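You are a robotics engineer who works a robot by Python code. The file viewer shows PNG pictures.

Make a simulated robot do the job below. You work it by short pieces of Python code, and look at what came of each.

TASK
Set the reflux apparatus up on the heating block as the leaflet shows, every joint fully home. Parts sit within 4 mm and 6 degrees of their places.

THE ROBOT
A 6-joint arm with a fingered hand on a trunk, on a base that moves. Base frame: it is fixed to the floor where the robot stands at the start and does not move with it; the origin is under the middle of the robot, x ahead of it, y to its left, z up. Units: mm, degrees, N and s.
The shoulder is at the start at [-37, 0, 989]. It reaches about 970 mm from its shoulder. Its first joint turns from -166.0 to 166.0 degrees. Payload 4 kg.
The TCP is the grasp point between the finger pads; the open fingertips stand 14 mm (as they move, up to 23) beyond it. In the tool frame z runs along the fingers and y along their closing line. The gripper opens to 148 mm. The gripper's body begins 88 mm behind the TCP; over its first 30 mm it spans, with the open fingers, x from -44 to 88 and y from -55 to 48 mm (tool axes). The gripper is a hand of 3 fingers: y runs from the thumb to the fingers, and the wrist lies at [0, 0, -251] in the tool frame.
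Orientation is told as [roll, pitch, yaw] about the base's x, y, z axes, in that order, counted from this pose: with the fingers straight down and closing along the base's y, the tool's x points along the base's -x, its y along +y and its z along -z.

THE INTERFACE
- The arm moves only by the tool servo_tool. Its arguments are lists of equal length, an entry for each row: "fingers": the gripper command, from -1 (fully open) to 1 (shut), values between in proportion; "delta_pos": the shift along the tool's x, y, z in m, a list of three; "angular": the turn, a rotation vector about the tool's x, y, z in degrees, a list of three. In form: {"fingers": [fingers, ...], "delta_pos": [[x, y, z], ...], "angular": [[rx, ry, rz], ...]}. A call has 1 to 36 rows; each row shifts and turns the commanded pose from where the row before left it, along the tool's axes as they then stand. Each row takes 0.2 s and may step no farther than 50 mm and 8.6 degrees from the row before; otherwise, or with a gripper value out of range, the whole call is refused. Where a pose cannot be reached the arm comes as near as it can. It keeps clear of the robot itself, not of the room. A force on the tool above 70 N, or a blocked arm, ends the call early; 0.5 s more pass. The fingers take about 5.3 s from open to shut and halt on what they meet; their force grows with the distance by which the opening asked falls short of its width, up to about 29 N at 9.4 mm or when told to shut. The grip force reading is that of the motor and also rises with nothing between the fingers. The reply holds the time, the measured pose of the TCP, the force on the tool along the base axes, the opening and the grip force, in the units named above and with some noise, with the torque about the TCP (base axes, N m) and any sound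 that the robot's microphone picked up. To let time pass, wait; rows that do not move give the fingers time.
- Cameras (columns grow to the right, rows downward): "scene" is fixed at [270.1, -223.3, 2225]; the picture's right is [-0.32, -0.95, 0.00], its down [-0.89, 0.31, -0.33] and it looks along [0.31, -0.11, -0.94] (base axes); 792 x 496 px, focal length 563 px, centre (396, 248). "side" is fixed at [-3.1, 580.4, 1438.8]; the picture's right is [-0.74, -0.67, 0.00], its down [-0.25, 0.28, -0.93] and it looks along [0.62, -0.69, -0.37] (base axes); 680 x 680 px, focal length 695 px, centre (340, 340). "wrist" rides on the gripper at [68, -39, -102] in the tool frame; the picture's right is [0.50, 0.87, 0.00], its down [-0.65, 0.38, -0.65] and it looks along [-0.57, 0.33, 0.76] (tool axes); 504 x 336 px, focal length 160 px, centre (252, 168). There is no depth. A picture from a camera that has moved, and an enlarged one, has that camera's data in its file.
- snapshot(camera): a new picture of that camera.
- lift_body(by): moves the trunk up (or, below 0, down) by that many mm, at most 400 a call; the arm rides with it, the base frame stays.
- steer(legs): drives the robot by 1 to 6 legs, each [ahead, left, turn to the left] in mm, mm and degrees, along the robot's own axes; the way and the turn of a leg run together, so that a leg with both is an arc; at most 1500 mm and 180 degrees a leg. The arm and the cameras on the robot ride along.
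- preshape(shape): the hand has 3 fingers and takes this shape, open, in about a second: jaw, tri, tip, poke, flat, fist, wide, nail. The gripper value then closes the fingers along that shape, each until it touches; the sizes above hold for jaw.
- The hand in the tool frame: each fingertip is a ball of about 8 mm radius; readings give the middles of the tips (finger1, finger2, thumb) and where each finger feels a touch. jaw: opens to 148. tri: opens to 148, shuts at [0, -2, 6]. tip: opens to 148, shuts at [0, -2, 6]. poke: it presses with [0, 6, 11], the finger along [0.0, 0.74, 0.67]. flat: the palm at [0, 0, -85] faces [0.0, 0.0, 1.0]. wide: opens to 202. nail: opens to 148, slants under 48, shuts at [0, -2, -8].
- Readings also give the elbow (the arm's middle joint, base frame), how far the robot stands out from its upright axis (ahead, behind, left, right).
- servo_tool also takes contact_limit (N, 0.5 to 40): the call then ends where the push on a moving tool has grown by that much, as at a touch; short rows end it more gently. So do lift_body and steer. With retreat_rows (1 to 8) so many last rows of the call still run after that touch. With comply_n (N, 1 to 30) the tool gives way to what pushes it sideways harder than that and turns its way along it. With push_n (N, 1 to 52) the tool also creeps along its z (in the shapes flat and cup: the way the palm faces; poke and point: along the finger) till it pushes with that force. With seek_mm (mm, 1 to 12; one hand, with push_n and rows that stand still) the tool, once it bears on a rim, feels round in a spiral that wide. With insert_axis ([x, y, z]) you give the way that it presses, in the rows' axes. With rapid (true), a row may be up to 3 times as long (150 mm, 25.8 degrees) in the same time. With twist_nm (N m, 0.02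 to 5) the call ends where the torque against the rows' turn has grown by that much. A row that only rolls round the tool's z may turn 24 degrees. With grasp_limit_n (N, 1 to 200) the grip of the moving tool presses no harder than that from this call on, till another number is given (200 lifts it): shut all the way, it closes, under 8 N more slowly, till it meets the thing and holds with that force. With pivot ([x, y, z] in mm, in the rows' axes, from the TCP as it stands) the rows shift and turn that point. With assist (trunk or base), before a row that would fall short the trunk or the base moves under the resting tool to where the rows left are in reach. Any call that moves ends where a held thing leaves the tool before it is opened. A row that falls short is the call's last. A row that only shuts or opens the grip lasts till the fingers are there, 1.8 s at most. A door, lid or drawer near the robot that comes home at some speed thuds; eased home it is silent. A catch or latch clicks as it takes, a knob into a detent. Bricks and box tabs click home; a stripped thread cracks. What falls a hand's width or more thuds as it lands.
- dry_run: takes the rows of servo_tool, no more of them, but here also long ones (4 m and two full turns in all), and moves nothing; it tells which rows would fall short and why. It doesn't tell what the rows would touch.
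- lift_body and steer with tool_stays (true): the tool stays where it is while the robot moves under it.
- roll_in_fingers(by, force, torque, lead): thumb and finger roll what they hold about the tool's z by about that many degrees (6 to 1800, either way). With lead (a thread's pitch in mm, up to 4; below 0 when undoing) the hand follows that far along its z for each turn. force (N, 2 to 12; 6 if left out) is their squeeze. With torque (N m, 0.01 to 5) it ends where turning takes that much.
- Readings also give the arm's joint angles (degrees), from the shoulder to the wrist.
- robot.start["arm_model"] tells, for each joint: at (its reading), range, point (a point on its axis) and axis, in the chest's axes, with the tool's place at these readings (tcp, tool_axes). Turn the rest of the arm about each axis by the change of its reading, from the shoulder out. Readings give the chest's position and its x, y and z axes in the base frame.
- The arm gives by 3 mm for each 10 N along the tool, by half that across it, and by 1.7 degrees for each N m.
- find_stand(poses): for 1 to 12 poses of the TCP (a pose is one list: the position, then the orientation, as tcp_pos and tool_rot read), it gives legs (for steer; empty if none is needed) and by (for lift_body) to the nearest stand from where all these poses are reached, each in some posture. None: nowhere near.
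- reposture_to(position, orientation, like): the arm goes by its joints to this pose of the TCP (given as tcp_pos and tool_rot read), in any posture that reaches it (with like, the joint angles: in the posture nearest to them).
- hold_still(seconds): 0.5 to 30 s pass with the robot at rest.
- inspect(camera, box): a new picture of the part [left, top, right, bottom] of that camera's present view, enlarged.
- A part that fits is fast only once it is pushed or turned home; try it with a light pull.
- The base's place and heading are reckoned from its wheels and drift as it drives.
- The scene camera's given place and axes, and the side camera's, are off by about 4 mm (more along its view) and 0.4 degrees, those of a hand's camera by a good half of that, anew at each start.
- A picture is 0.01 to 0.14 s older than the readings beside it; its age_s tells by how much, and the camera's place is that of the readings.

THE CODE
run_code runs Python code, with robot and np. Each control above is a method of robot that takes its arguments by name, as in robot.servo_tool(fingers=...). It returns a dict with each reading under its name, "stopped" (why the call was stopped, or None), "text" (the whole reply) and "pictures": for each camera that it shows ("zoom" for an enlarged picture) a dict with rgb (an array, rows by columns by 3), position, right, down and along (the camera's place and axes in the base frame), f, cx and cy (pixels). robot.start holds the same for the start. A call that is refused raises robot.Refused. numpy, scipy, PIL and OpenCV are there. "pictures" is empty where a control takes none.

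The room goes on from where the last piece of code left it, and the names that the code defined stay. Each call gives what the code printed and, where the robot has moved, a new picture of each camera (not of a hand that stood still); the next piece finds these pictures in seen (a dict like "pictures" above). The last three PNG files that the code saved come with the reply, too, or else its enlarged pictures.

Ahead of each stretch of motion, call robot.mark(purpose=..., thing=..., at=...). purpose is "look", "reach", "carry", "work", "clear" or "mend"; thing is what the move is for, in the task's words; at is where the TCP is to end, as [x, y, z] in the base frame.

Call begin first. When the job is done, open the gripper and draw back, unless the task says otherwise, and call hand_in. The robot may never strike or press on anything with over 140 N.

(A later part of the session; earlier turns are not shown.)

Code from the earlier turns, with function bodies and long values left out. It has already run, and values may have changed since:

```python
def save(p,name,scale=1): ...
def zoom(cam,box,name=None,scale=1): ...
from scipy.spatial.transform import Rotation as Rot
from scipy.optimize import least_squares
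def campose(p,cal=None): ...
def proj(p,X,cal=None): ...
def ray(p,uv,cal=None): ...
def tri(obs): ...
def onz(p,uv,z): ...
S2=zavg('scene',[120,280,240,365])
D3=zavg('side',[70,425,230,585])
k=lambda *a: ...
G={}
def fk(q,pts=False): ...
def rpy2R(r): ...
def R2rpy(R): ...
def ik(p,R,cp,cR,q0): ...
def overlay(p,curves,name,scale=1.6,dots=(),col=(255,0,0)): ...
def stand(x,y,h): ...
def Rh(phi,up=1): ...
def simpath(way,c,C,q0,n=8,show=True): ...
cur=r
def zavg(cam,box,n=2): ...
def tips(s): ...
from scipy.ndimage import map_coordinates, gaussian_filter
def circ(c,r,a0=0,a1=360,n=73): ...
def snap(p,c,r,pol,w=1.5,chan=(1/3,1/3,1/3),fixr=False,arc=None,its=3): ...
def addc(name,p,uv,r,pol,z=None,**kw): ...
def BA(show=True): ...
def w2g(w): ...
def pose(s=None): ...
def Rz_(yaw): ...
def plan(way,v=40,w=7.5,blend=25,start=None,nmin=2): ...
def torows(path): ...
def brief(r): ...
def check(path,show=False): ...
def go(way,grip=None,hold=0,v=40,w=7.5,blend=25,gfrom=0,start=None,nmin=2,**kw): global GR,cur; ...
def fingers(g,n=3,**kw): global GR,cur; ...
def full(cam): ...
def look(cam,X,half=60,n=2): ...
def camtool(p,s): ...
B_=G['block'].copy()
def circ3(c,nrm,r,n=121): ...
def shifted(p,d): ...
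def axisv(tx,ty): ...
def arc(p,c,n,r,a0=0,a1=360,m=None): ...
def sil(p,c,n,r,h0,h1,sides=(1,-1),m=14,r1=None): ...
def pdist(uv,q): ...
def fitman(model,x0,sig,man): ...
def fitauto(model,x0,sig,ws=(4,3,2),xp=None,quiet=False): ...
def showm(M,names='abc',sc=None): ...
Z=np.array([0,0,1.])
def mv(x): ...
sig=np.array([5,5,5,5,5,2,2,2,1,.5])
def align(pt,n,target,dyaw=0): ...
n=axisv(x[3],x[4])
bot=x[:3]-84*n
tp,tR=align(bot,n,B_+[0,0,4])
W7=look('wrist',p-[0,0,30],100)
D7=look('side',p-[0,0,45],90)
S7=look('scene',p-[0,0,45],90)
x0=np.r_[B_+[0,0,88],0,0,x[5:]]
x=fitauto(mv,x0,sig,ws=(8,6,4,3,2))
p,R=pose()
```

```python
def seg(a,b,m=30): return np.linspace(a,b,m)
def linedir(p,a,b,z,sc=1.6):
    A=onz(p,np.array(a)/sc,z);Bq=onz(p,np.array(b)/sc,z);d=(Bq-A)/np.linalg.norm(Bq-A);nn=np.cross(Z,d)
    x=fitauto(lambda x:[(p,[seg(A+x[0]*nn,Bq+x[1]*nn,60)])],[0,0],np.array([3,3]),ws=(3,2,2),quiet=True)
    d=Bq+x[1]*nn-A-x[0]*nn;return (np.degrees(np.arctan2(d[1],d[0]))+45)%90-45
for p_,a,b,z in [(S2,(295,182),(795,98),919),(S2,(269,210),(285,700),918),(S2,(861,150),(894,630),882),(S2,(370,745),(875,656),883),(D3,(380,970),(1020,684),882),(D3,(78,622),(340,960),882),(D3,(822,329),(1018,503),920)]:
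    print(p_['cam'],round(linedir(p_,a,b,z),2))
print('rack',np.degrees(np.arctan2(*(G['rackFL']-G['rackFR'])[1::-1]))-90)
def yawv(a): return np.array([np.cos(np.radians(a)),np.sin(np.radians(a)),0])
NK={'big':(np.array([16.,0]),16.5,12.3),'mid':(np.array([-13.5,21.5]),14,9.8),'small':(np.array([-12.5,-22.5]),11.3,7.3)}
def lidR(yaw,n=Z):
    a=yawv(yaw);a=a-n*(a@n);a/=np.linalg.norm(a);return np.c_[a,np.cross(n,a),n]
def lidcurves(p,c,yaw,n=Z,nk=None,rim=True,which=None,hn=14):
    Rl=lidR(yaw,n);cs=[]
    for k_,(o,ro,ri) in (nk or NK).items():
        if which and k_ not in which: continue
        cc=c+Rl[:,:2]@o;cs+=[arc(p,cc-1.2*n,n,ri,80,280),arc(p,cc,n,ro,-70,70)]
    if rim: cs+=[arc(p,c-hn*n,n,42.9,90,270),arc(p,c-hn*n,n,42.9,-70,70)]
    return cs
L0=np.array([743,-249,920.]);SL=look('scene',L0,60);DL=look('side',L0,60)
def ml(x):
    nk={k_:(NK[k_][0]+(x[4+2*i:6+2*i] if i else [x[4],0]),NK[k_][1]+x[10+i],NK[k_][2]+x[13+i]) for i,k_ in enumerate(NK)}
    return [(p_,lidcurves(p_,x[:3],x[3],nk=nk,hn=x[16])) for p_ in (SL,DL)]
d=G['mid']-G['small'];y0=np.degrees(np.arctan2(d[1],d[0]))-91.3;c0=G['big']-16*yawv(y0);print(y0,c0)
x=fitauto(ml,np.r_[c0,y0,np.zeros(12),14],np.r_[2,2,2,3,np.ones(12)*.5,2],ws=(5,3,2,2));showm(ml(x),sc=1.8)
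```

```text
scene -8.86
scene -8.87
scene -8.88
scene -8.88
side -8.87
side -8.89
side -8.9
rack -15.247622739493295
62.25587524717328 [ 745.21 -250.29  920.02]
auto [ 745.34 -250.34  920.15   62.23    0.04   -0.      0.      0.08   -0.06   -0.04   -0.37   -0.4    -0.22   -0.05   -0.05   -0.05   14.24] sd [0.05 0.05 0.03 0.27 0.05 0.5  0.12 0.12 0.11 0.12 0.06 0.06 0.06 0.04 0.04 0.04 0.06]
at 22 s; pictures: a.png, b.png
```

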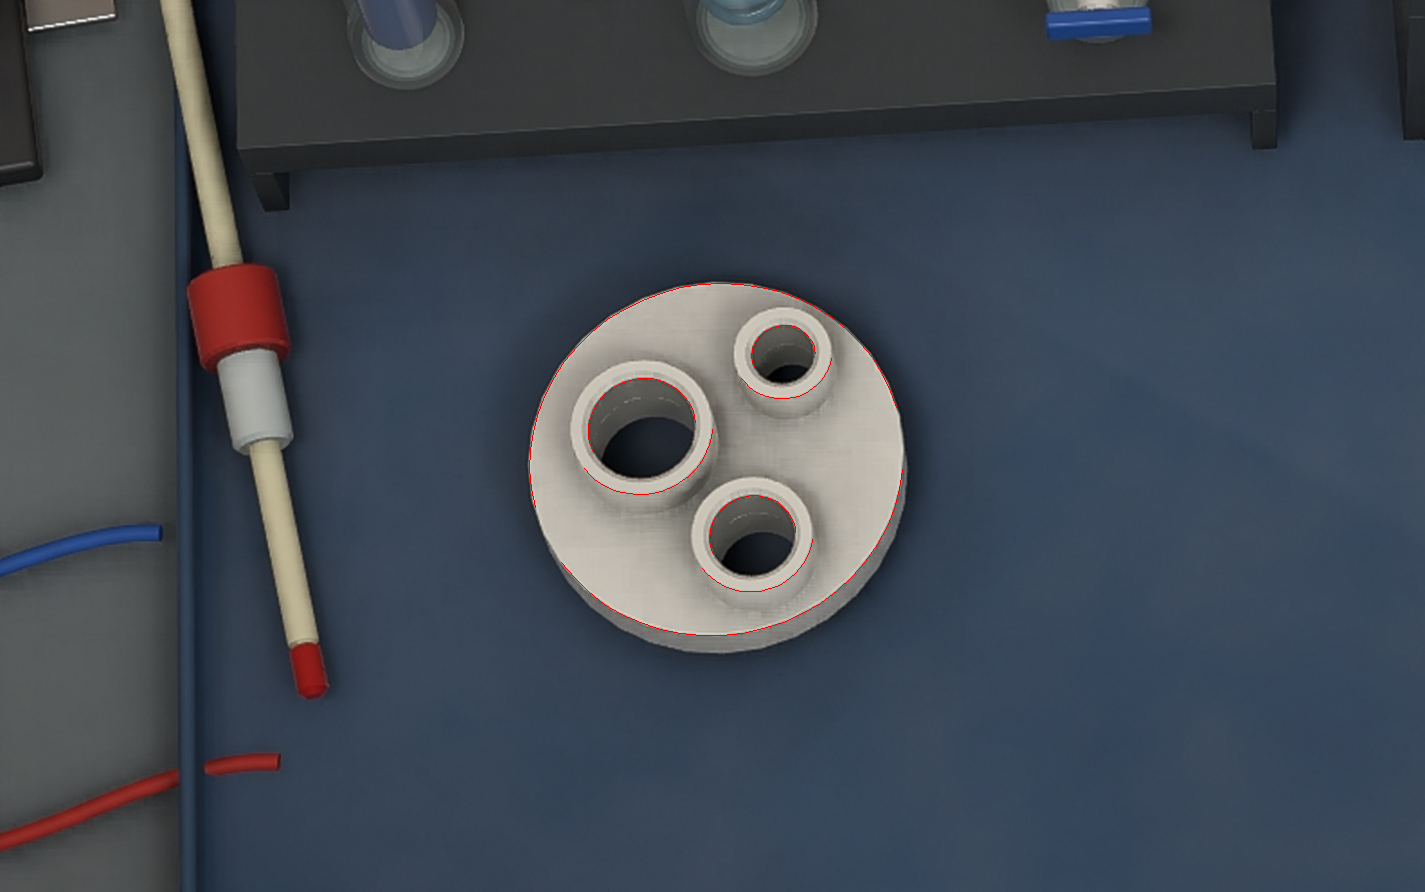

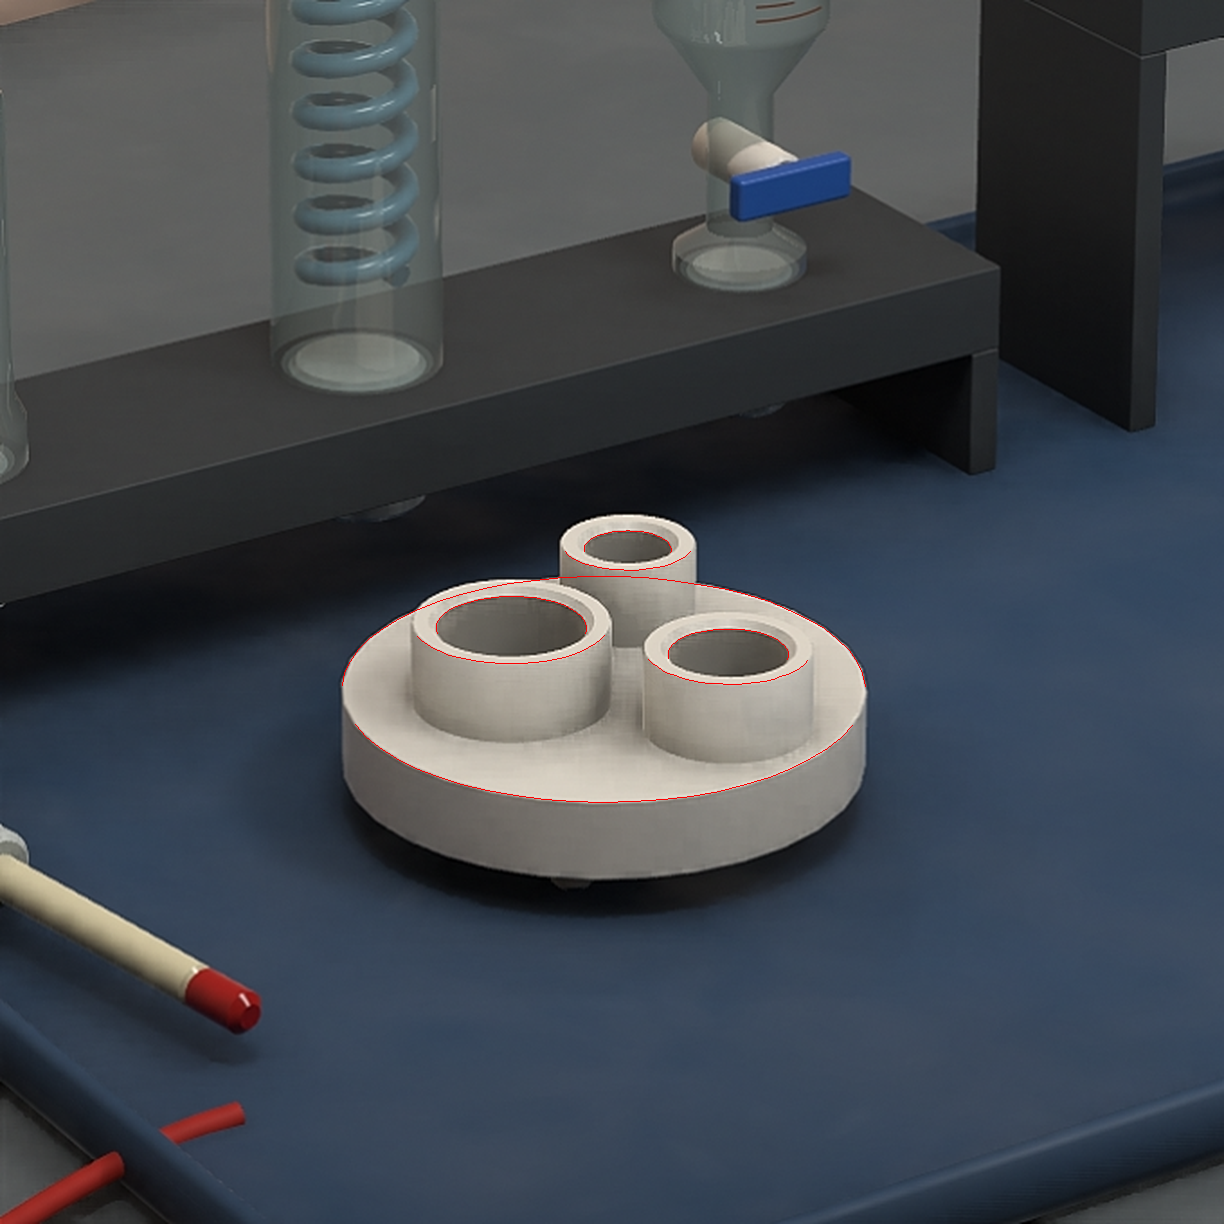

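```python
YB=-8.88;LID=x[:3].copy();LY=x[3]
NK={'big':(np.array([16.,0]),16.2,12.25),'mid':(np.array([-13.5,21.55]),13.7,9.75),'small':(np.array([-12.55,-22.55]),11.15,7.25)}
CT=np.array([67.5,-39,-102.])
def pose(s=None):
    s=s or cur;p=np.array(s['tcp_pos'],float);R=rpy2R(s['tool_rot'])
    if 'wrist' in s['pictures']:
        p2=np.array(s['pictures']['wrist']['position'])-R@CT;p=(p+p2)/2
    return p,R
def rep():
    p=np.array(cur['tcp_pos']);R=rpy2R(cur['tool_rot']);print('tcp',p,'via cam',np.array(cur['pictures']['wrist']['position'])-R@CT)
robot.mark(purpose='clear',thing='reaction vessel',at=[691,177,1060])
fingers(w2g(110),n=1)
p,R=pose()
robot.mark(purpose='reach',thing='three-neck lid',at=[745,-250,906])
r=go([(p+[0,0,55],R),([735,-200,1040],Rz_(-80)),([LID[0],LID[1],960],Rz_(-80))],blend=25,hold=1);rep()
WL=look('wrist',LID,70);DL=look('side',LID,60)
def ml2(x):
    Wp=shifted(WL,x[4:7]);return [(DL,lidcurves(DL,x[:3],x[3])),(Wp,lidcurves(Wp,x[:3],x[3]))]
x=fitauto(ml2,np.r_[LID,LY,0,0,0],np.r_[1,1,.01,3,3,3,3],ws=(8,5,3,2,2));showm(ml2(x)[1:])
```

```text
time_s: 23.1 | tcp_pos: [690.1, 177.8, 1006.7] | tool_rot: [-4.5, 0.2, -90.1] | ft_force: [0.0, -0.2, 0.1] | mean force: [-0.1, 0.04, -0.01] | wrist_torque: [0.0, -0.01, 0.05] | grip_width: 108.5 | finger_force: 0.0 | fingertips: [[55.1, 31.2, 5.9], [-55.2, 31.4, 6.1], [-0.2, -62.1, 5.9]] | joint angles: [-33.3, 33.8, 0.0, 88.7, 0.0, 57.2, 33.4] | joints allow a turn about the tool's z of: [140.0, -200.0] | chest position: [209.1, -125.7, 1163.1]
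time_s: 26.9 | tcp_pos: [743.4, -249.9, 961.8] | tool_rot: [0.0, 0.1, -80.2] | ft_force: [-0.3, 0.2, 0.7] | wrist_torque: [0.0, -0.01, 0.01] | grip_width: 108.5 | finger_force: 0.1 | fingertips: [[55.1, 31.2, 5.9], [-55.2, 31.4, 6.1], [-0.2, -62.1, 5.9]] | joint angles: [14.1, 32.3, 0.0, 99.5, 1.8, 43.5, -25.1] | joints allow a turn about the tool's z of: [190.0, -140.0] | chest position: [209.0, -125.6, 1163.1]
Traceback (most recent call last):
  File "code29", line 16, in <module>
    r=go([(p+[0,0,55],R),([735,-200,1040],Rz_(-80)),([LID[0],LID[1],960],Rz_(-80))],blend=25,hold=1);rep()
                                                                                                     ~~~^^
  File "code29", line 11, in rep
    p=np.array(cur['tcp_pos']);R=rpy2R(cur['tool_rot']);print('tcp',p,'via cam',np.array(cur['pictures']['wrist']['position'])-R@CT)
                                                                                         ~~~~~~~~~~~~~~~^^^^^^^^^
KeyError: 'wrist'
at 27 s; pictures: scene, wrist, side
```

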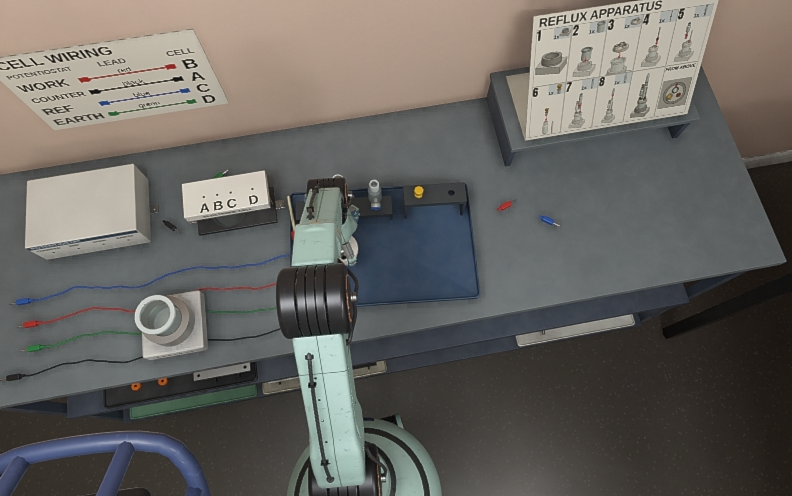

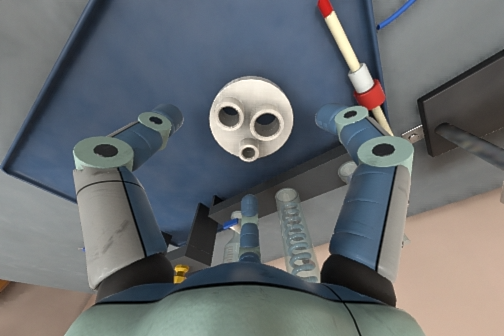

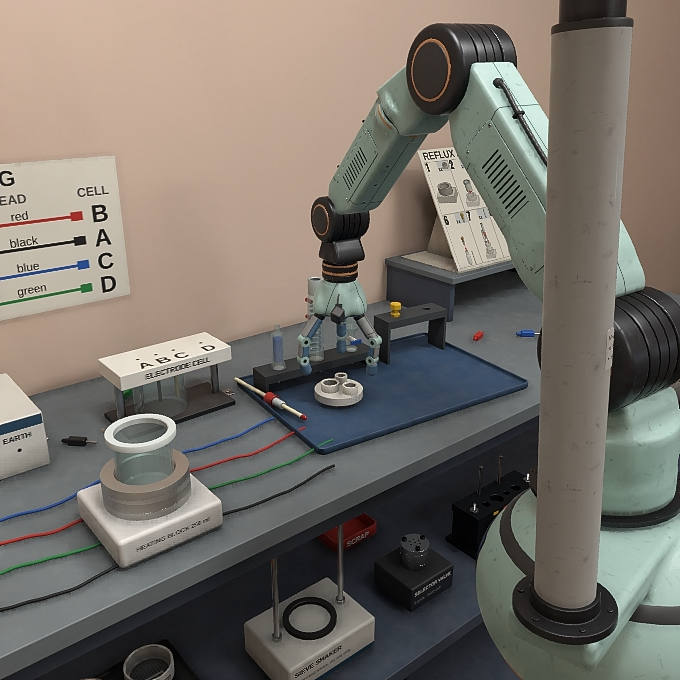

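```python
def pose(s=None):
    if s is not None: return np.array(s['tcp_pos'],float),rpy2R(s['tool_rot'])
    p=np.array(cur['tcp_pos'],float);R=rpy2R(cur['tool_rot'])
    p2=np.array(full('wrist')['position'])-R@CT
    return (p+p2)/2,R
def rep():
    p=np.array(cur['tcp_pos']);R=rpy2R(cur['tool_rot']);a,_=fk(cur['joint angles'])
    print('tcp',p,'via cam',np.array(full('wrist')['position'])-R@CT,'fk',np.array(cur['chest position'])+np.array(cur['chest axes']).T@a)
rep()
WL=look('wrist',LID,70);DL=look('side',LID,60)
def ml2(x):
    Wp=shifted(WL,x[4:7]);return [(DL,lidcurves(DL,x[:3],x[3])),(Wp,lidcurves(Wp,x[:3],x[3]))]
x=fitauto(ml2,np.r_[LID,LY,0,0,0],np.r_[1,1,.01,3,3,3,3],ws=(8,5,3,2,2));SH8=x[4:7].copy()
VS=B_+[0,0,54];Sv=look('scene',VS,60);Dv=look('side',VS,60)
xv=fitauto(lambda x:[(p_,[arc(p_,x[:3],axisv(*x[3:]),43,85,275),arc(p_,x[:3]-8*axisv(*x[3:]),axisv(*x[3:]),43,-80,80)]) for p_ in (Sv,Dv)],np.r_[VS,0,0],np.ones(5)*3,ws=(5,3,2));VS=xv[:3];print(VS-B_)
WT=shifted(zavg('wrist',[300,50,435,140]),SH8);save(WT,'a.png',2.6)
WT2=shifted(zavg('wrist',[270,0,405,90]),SH8)
DT=zavg('side',[222,345,335,458]);DT2=dict(DT);DT2['rgb']=255*(DT['rgb']/255)**.7;save(DT2,'b.png',1.9)
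```

```text
tcp [ 743.4 -249.9  961.8] via cam [ 743.89 -251.1   961.28] fk [ 744.47 -250.75  960.73]
auto [ 745.23 -250.27  920.15   62.26    2.65   -0.72   -1.21] sd [0.04 0.04 0.01 0.05 0.05 0.06 0.1 ]
auto [ 692.33  177.35 1017.27    0.     -0.09] sd [0.06 0.04 0.04 0.05 0.06]
[-0.2   0.09 55.93]
at 27 s; pictures: a.png, b.png
```

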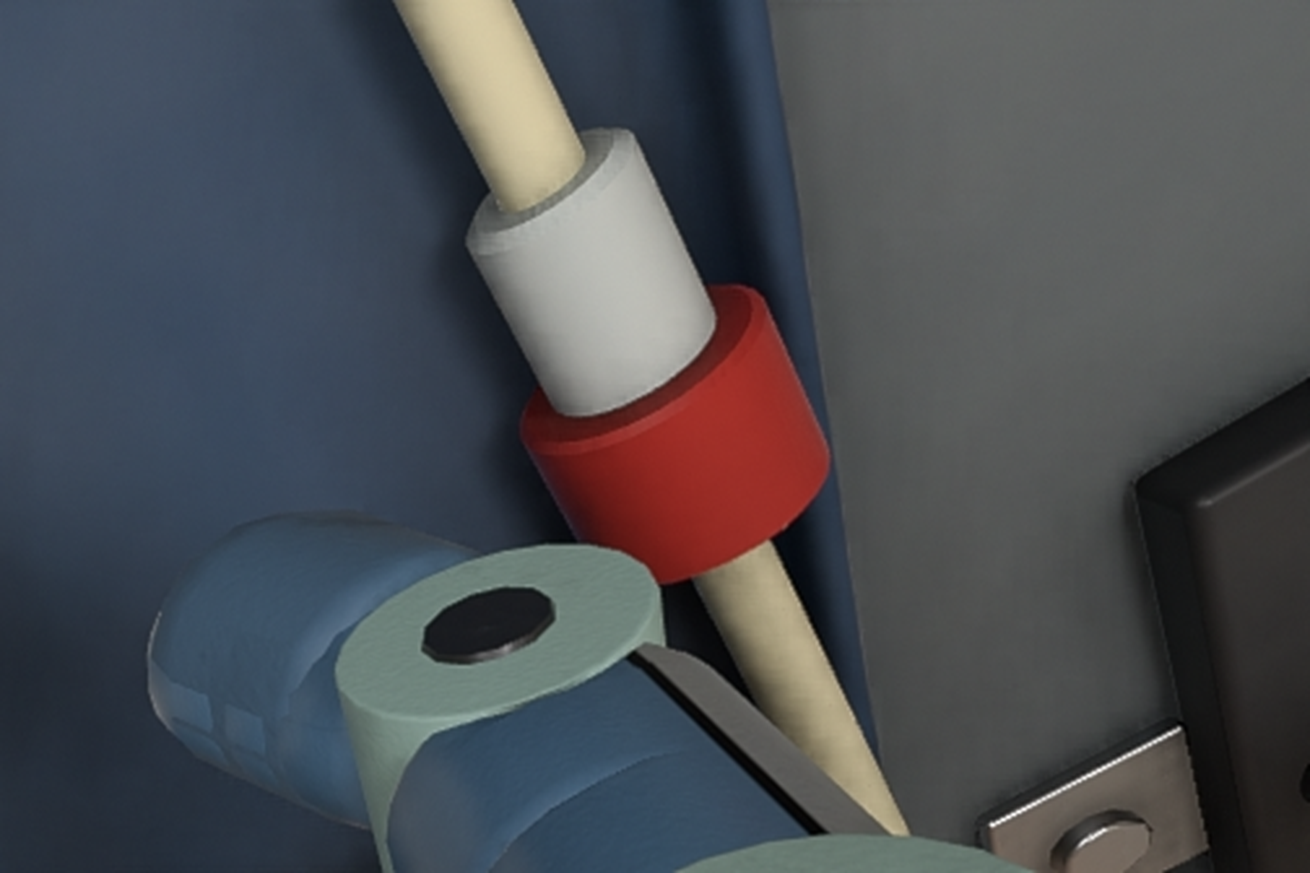

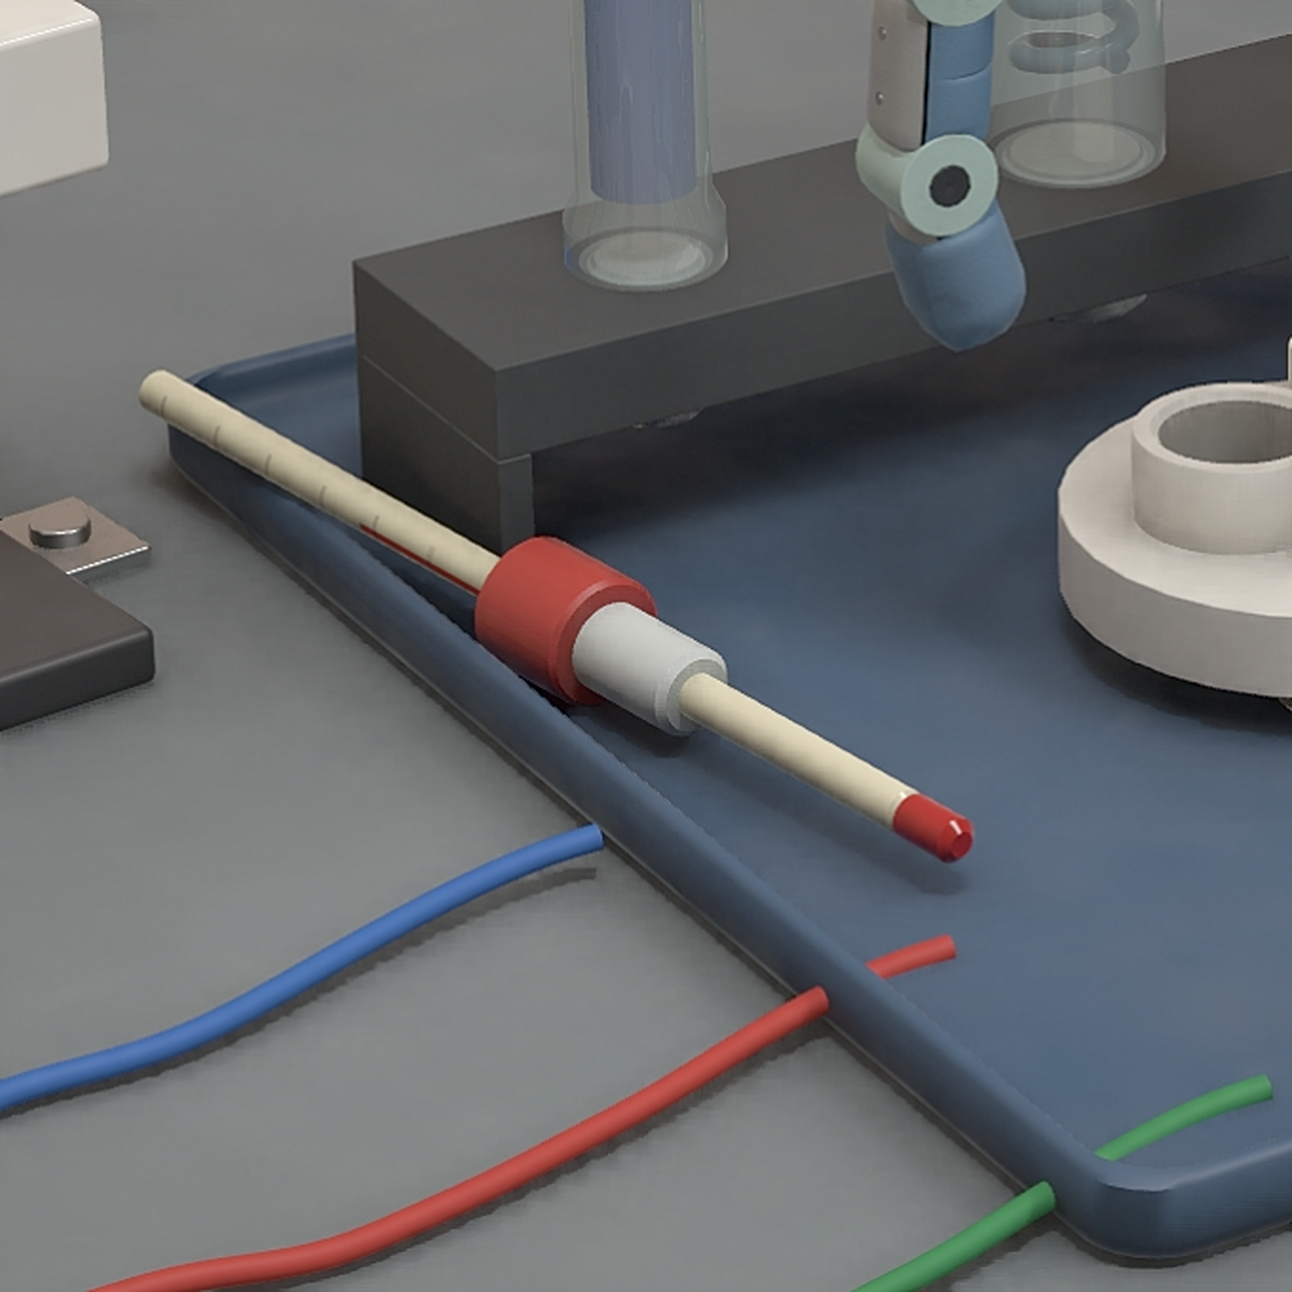

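```python
def pose(s=None):
    if s is not None: return np.array(s['tcp_pos'],float),rpy2R(s['tool_rot'])
    p=np.array(cur['tcp_pos'],float);R=rpy2R(cur['tool_rot'])
    p2=np.array(full('wrist')['position'])-R@CT
    p3=np.array(cur['chest position'])+np.array(cur['chest axes']).T@fk(cur['joint angles'])[0]
    return (p+p2+2*p3)/4,R
p,R=pose()
r=go([(p+[0.3,0.7,-54.2],Rz_(-80))],grip=w2g(102),v=20,hold=1);rep()
WL=look('wrist',LID,70);DL=look('side',LID,70)
x=fitauto(ml2,np.r_[LID,LY,2,0,0],np.r_[1,1,.01,3,3,3,3],ws=(8,5,3,2,2))
overlay(DL,lidcurves(DL,x[:3],x[3]),'a.png',1.5,dots=tips(cur))
```

```text
time_s: 28.3 | tcp_pos: [744.6, -251.4, 905.8] | tool_rot: [-0.1, 0.1, -79.6] | ft_force: [-0.6, -0.8, -0.4] | wrist_torque: [-0.01, 0.0, 0.02] | grip_width: 101.4 | finger_force: 0.0 | fingertips: [[50.4, 28.6, 5.9], [-51.3, 29.1, 6.3], [0.8, -58.6, 5.8]] | joint angles: [13.9, 38.0, 0.0, 100.0, 2.0, 37.4, -25.7] | joints allow a turn about the tool's z of: [190.0, -140.0] | chest position: [209.1, -125.7, 1163.1]
tcp [ 744.6 -251.4  905.8] via cam [ 745.24 -251.41  906.81] fk [ 744.55 -250.17  906.52]
auto [ 745.25 -250.28  920.15   62.27    1.3    -0.34   -1.11] sd [0.04 0.04 0.01 0.06 0.06 0.06 0.07]
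at 28 s; pictures: scene, wrist, side, a.png
```

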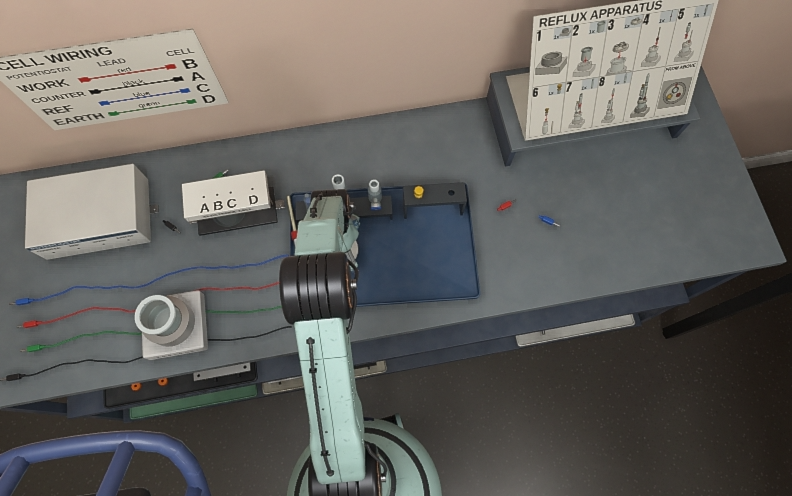

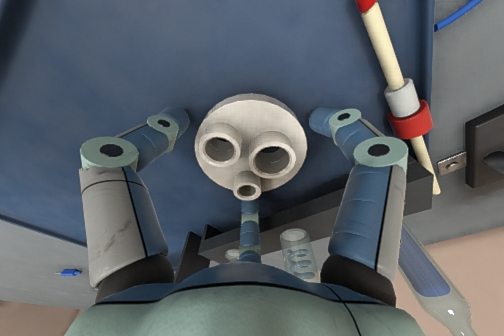

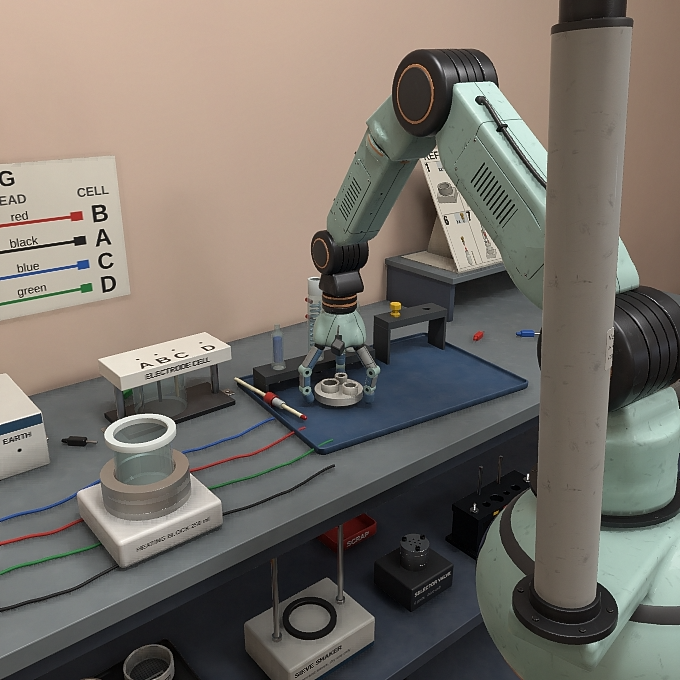

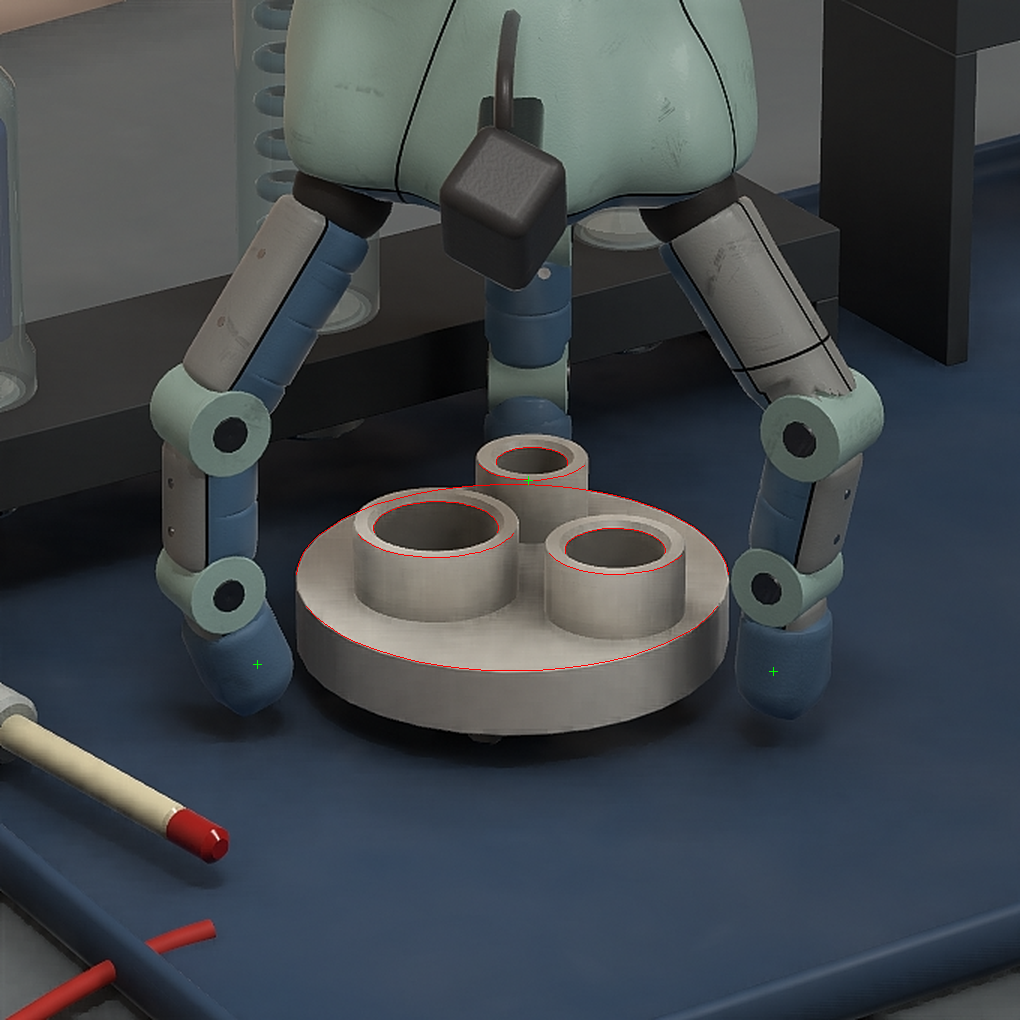

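```python
SH9=x[4:7].copy()
WT3=shifted(zavg('wrist',[335,60,504,200]),SH9);WT4=shifted(zavg('wrist',[320,0,470,100]),SH9)
save(WT3,'b.png',2.6)
r=fingers(1,n=1,grasp_limit_n=12)
def ml3(x):
    Wp=shifted(WL,x[4:7]);n=axisv(x[7],x[8]);return [(DL,lidcurves(DL,x[:3],x[3],n)),(Wp,lidcurves(Wp,x[:3],x[3],n))]
WL=look('wrist',LID,70);DL=look('side',LID,70)
x=fitauto(ml3,np.r_[LID,LY,SH9,0,0],np.r_[2,2,2,3,.3,.3,.3,3,3],ws=(8,5,3,2,2))
overlay(DL,ml3(x)[0][1],'a.png',1.5,dots=tips(cur))
```

```text
time_s: 30.0 | tcp_pos: [744.6, -251.4, 905.8] | tool_rot: [-0.1, 0.1, -79.6] | ft_force: [0.3, 0.7, 0.6] | mean force: [-0.06, -0.14, -0.04] | wrist_torque: [0.01, 0.02, -0.02] | grip_width: 82.4 | finger_force: 12.0 | fingertips: [[41.5, 25.0, 6.7], [-37.6, 21.4, 5.4], [-0.2, -52.5, 6.1]] | touch: [[37.5, 22.2, 6.0], [-33.4, 18.5, 6.2], [1.0, -47.5, 6.2]] | joint angles: [13.9, 38.0, 0.0, 100.0, 2.0, 37.4, -25.7] | joints allow a turn about the tool's z of: [190.0, -140.0] | chest position: [209.2, -125.7, 1163.1]
auto [ 745.32 -252.78  919.68   61.97    1.3    -0.38   -0.96   -0.24   -0.5 ] sd [0.23 0.26 0.17 0.15 0.2  0.21 0.18 0.11 0.11]
at 30 s; pictures: scene, wrist, side, b.png, a.png
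```

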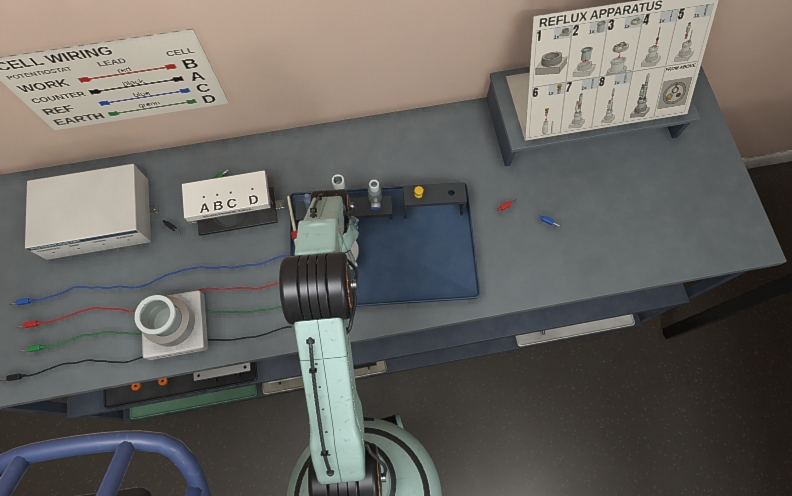

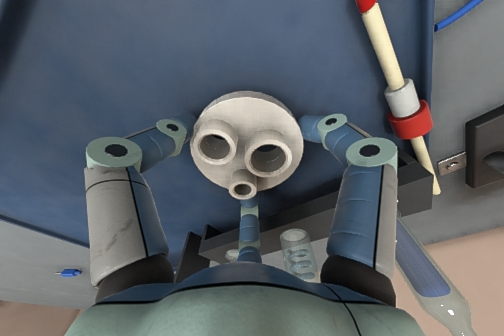

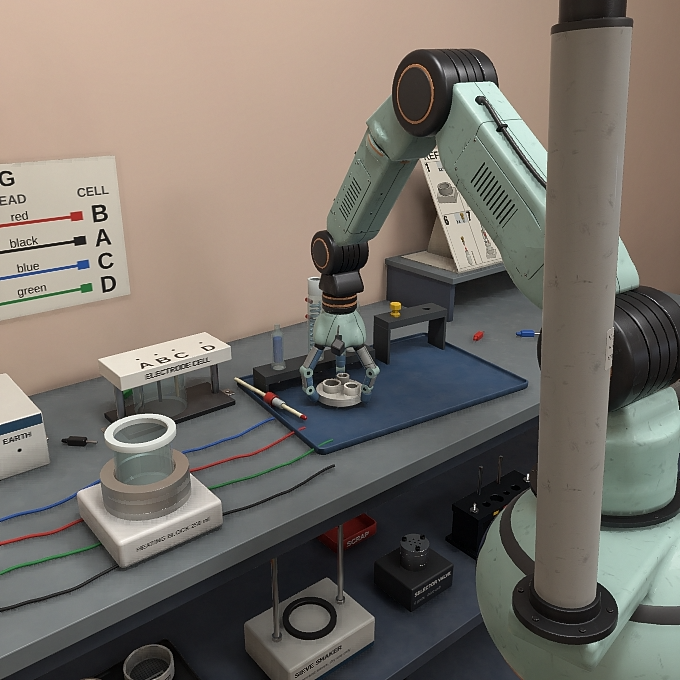

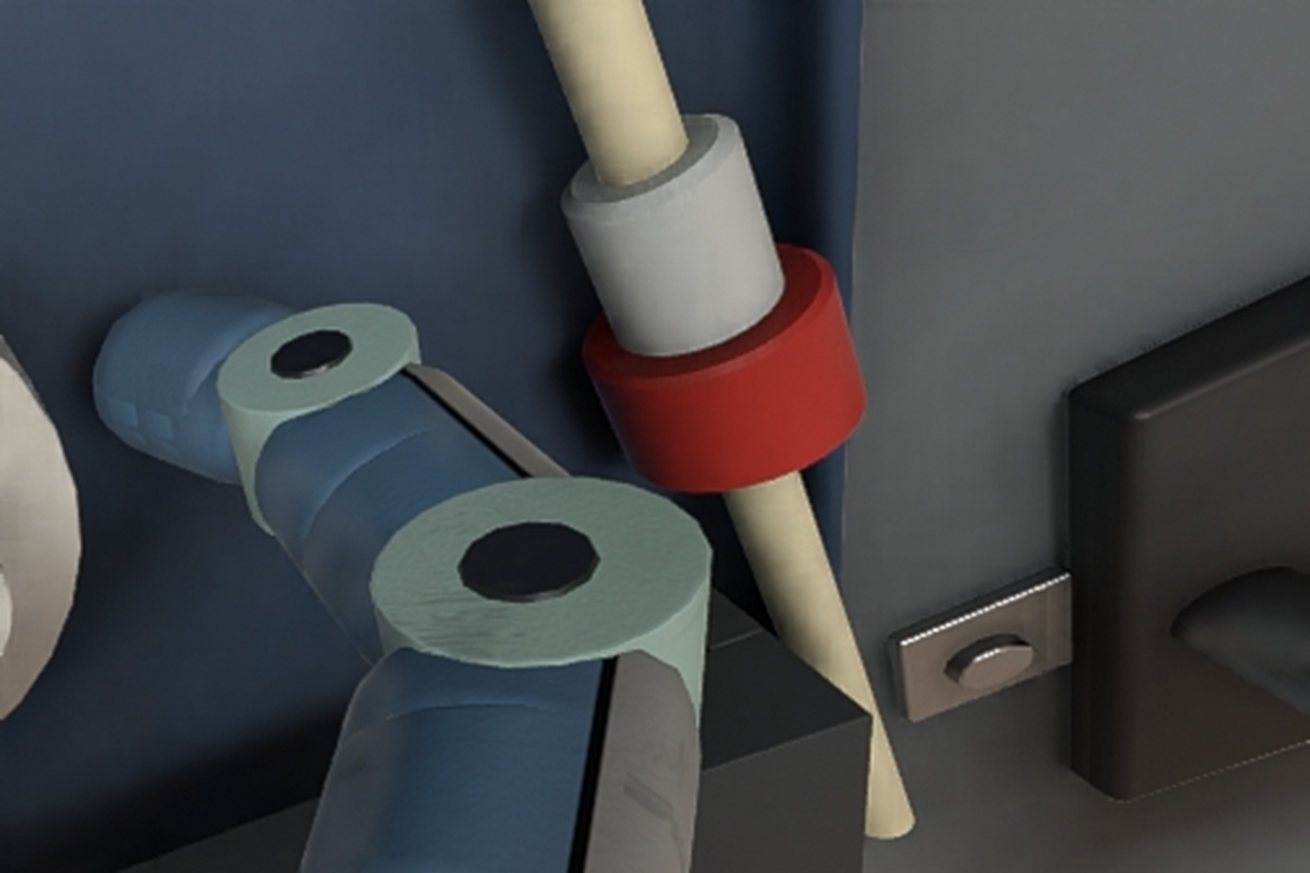

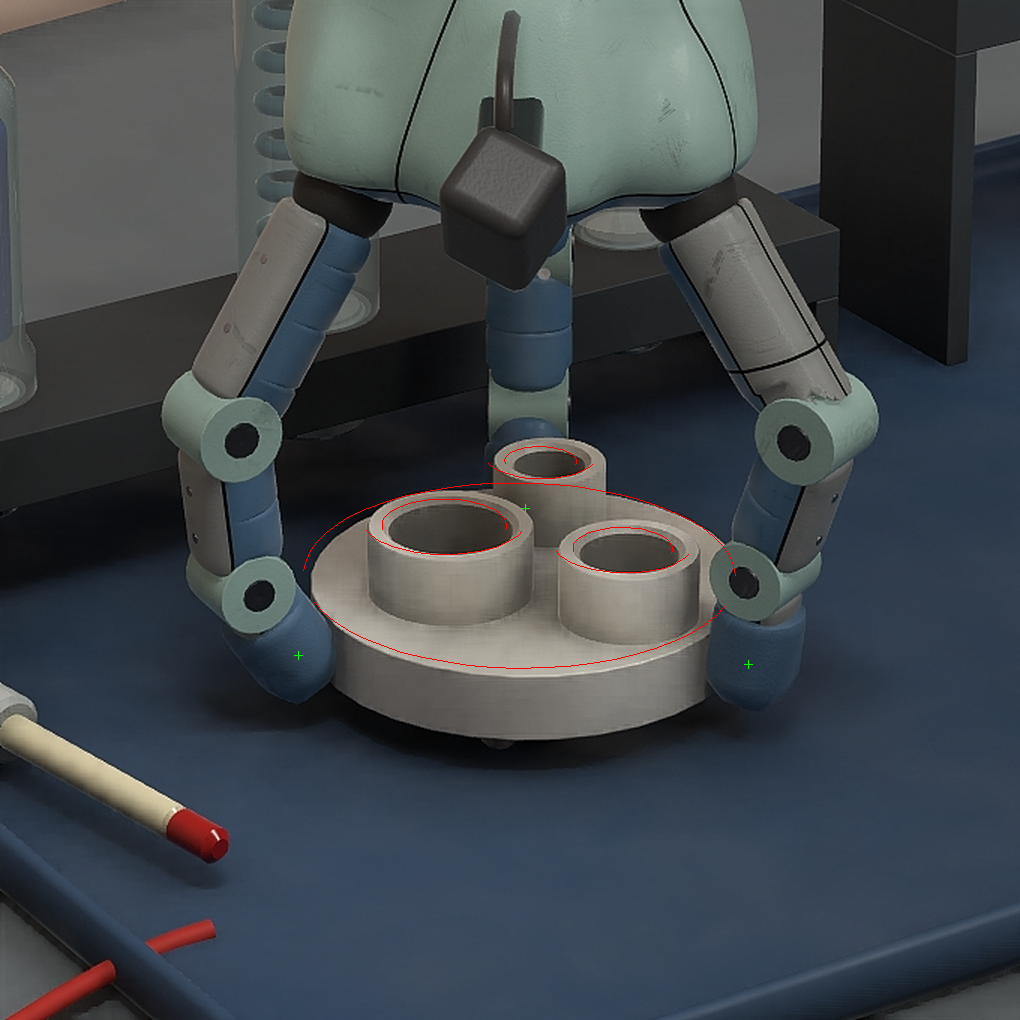

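```python
def coarse(model,x0,idx,rng,step,blur=1.5):
    x0=np.array(x0,float);gs=[]
    for p,_ in model(x0):
        im=p['rgb'].astype(float);gs.append((gaussian_filter(im,(blur,blur,0),order=(0,1,0)),gaussian_filter(im,(blur,blur,0),order=(1,0,0))))
    import itertools
    best=(-1,x0)
    for d in itertools.product(*[np.arange(-r_,r_+1e-6,step) for r_ in np.broadcast_to(rng,len(idx))]):
        x=x0.copy();x[idx]+=d;s=0
        for (gx,gy),(p,cs) in zip(gs,model(x)):
            uv=proj(p,np.vstack(cs));t=np.gradient(uv,axis=0);t/=np.linalg.norm(t,axis=1)[:,None]+1e-9
            i=np.clip(uv[:,1].astype(int),0,gx.shape[0]-1);j=np.clip(uv[:,0].astype(int),0,gx.shape[1]-1)
            s+=np.sqrt(np.linalg.norm(gx[i,j]*-t[:,1:2]+gy[i,j]*t[:,0:1],axis=1)).sum()
        if s>best[0]: best=(s,x)
    return best[1]
x0=coarse(ml3,np.r_[LID+[-2,-3,0],LY,SH9,0,0],[0,1],3,.6)
x=fitauto(ml3,x0,np.r_[2,2,2,3,.3,.3,.3,3,3],ws=(5,3,2,2))
assert abs(x[2]-920)<2 and abs(x[7])<2 and abs(x[8])<2
tp,tR=align(x[:3],axisv(x[7],x[8]),VS+[0,0,28+8+5],YB-x[3]);print(tp,R2rpy(tR))
p,R=pose()
robot.mark(purpose='carry',thing='three-neck lid',at=(tp-[0,0,13]).round().tolist())
r=go([(p+[0,0,25],R),(p+[-25,40,130],R),(tp+[0,0,25],tR),(tp,tR)],blend=45,hold=1);rep()
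LH=VS+[0,0,41];WL=look('wrist',LH-[0,0,20],80);DL=look('side',LH-[0,0,20],70);SL=look('scene',LH-[0,0,20],70)
def ml4(x):
    Wp=shifted(WL,x[4:7]);n=axisv(x[7],x[8]);return [(DL,lidcurves(DL,x[:3],x[3],n)),(Wp,lidcurves(Wp,x[:3],x[3],n)+[arc(Wp,B_,Z,55,-70,70),arc(Wp,VS-8*Z,Z,43,-60,60)])]
x0=coarse(ml4,np.r_[LH,YB,1.5,-.5,-1,0,0],[0,1,2],2,1)
x=fitauto(ml4,x0,np.r_[2,2,2,3,2,2,2,3,3],ws=(6,4,3,2,2));showm(ml4(x));print(x[:3]-VS)
```

```text
auto [ 741.67 -250.84  920.22   61.16    1.22   -0.27   -1.28   -0.22    0.07] sd [0.19 0.21 0.13 0.06 0.18 0.2  0.13 0.05 0.05]
[ 693.44  174.5  1044.46] [  -0.3     0.2  -149.64]
time_s: 33.6 | tcp_pos: [696.2, 176.2, 1044.3] | tool_rot: [-0.1, 0.1, -150.1] | ft_force: [0.4, -0.6, -2.3] | wrist_torque: [-0.04, 0.01, 0.0] | grip_width: 82.4 | finger_force: 11.6 | fingertips: [[41.5, 25.0, 6.7], [-37.6, 21.4, 5.4], [-0.2, -52.5, 6.1]] | touch: [[38.7, 22.3, 5.6], [-33.4, 18.2, 5.5], [-0.1, -47.4, 5.9]] | joint angles: [-34.2, 29.2, 0.0, 90.1, -3.2, 56.5, 96.0] | joints allow a turn about the tool's z of: [70.0, -260.0] | chest position: [209.2, -125.6, 1163.1]
tcp [ 696.2  176.2 1044.3] via cam [ 696.69  174.89 1044.11] fk [ 695.67  176.33 1043.29]
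auto [ 695.27  179.88 1059.97   -8.54    2.98   -0.15   -1.09   -0.46    0.05] sd [0.12 0.08 0.07 0.14 0.14 0.08 0.15 0.09 0.07]
[ 2.94  2.53 42.7 ]
at 34 s; pictures: scene, wrist, side, a.png, b.png
```

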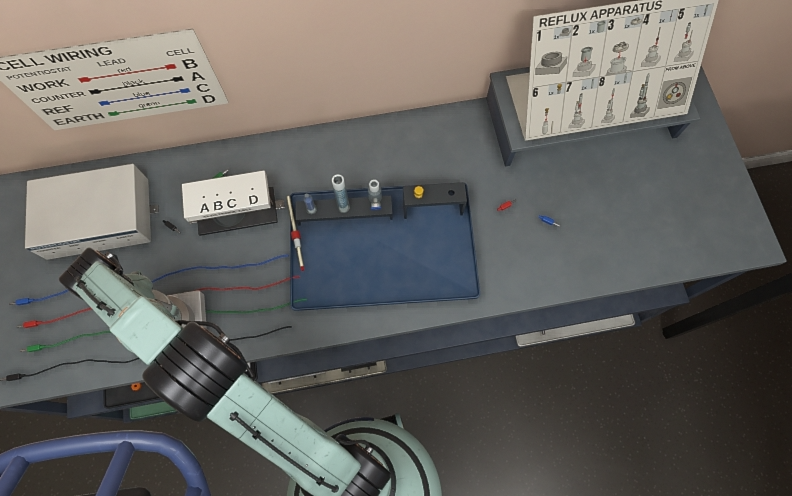

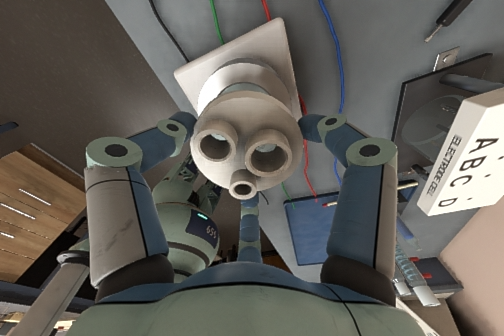

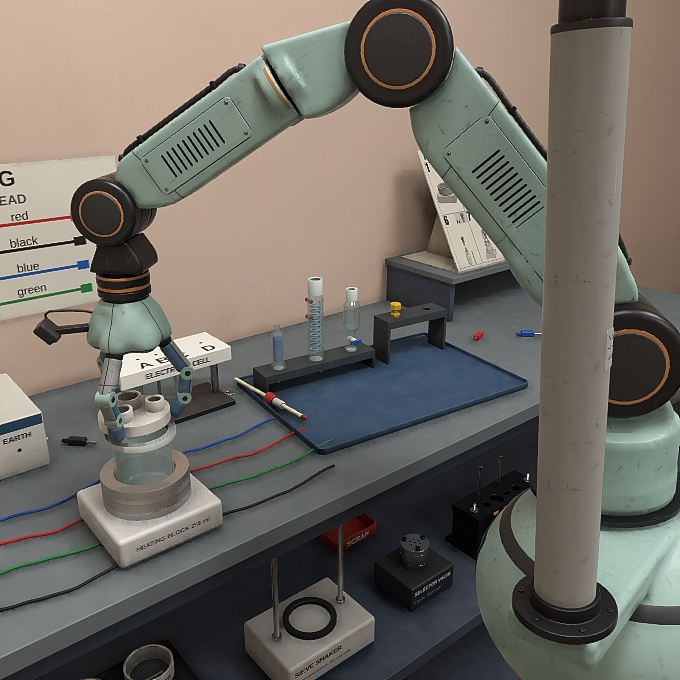

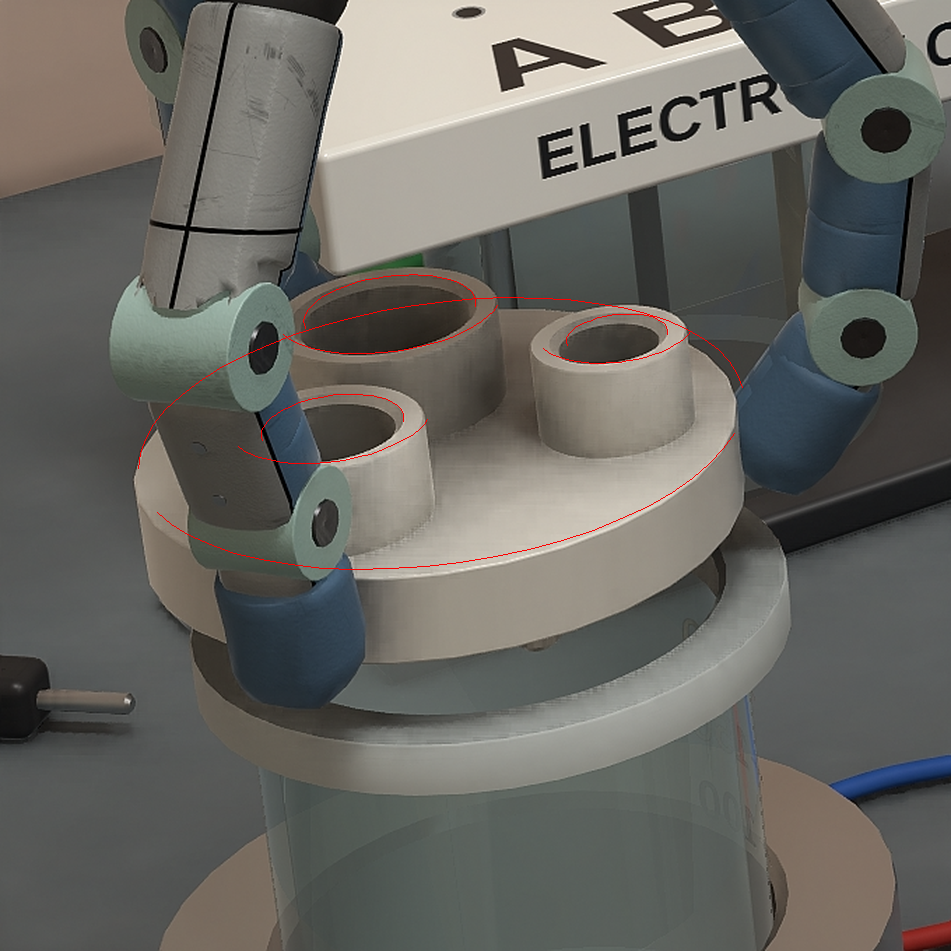

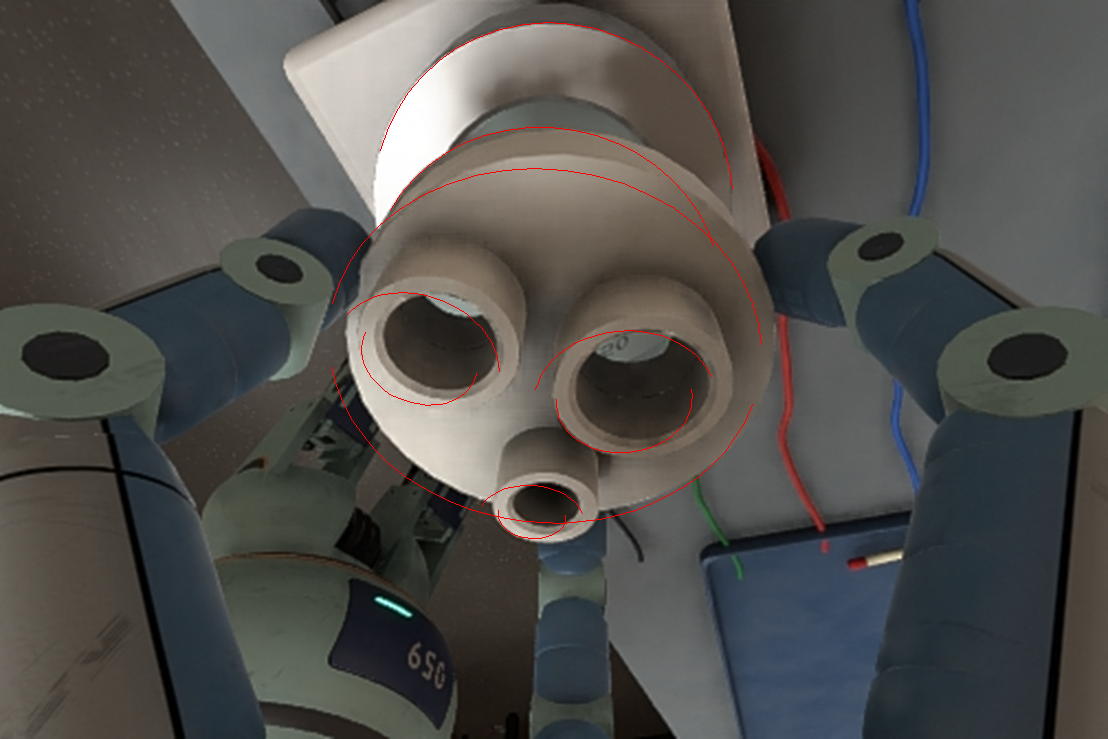

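```python
x0=coarse(ml4,np.r_[VS+[5.5,1.5,40.5],YB,x[4:7],0,0],[0,1,2],2,.67)
x=fitauto(ml4,x0,np.r_[2,2,2,3,2,2,2,3,3],ws=(4,3,2,2));showm(ml4(x));print(x[:3]-VS)
```

```text
auto [ 698.53  179.23 1056.91   -9.02    2.69   -0.25   -1.61   -0.01    0.27] sd [0.11 0.06 0.06 0.06 0.12 0.07 0.09 0.05 0.05]
[ 6.2   1.88 39.64]
at 34 s; pictures: a.png, b.png
```

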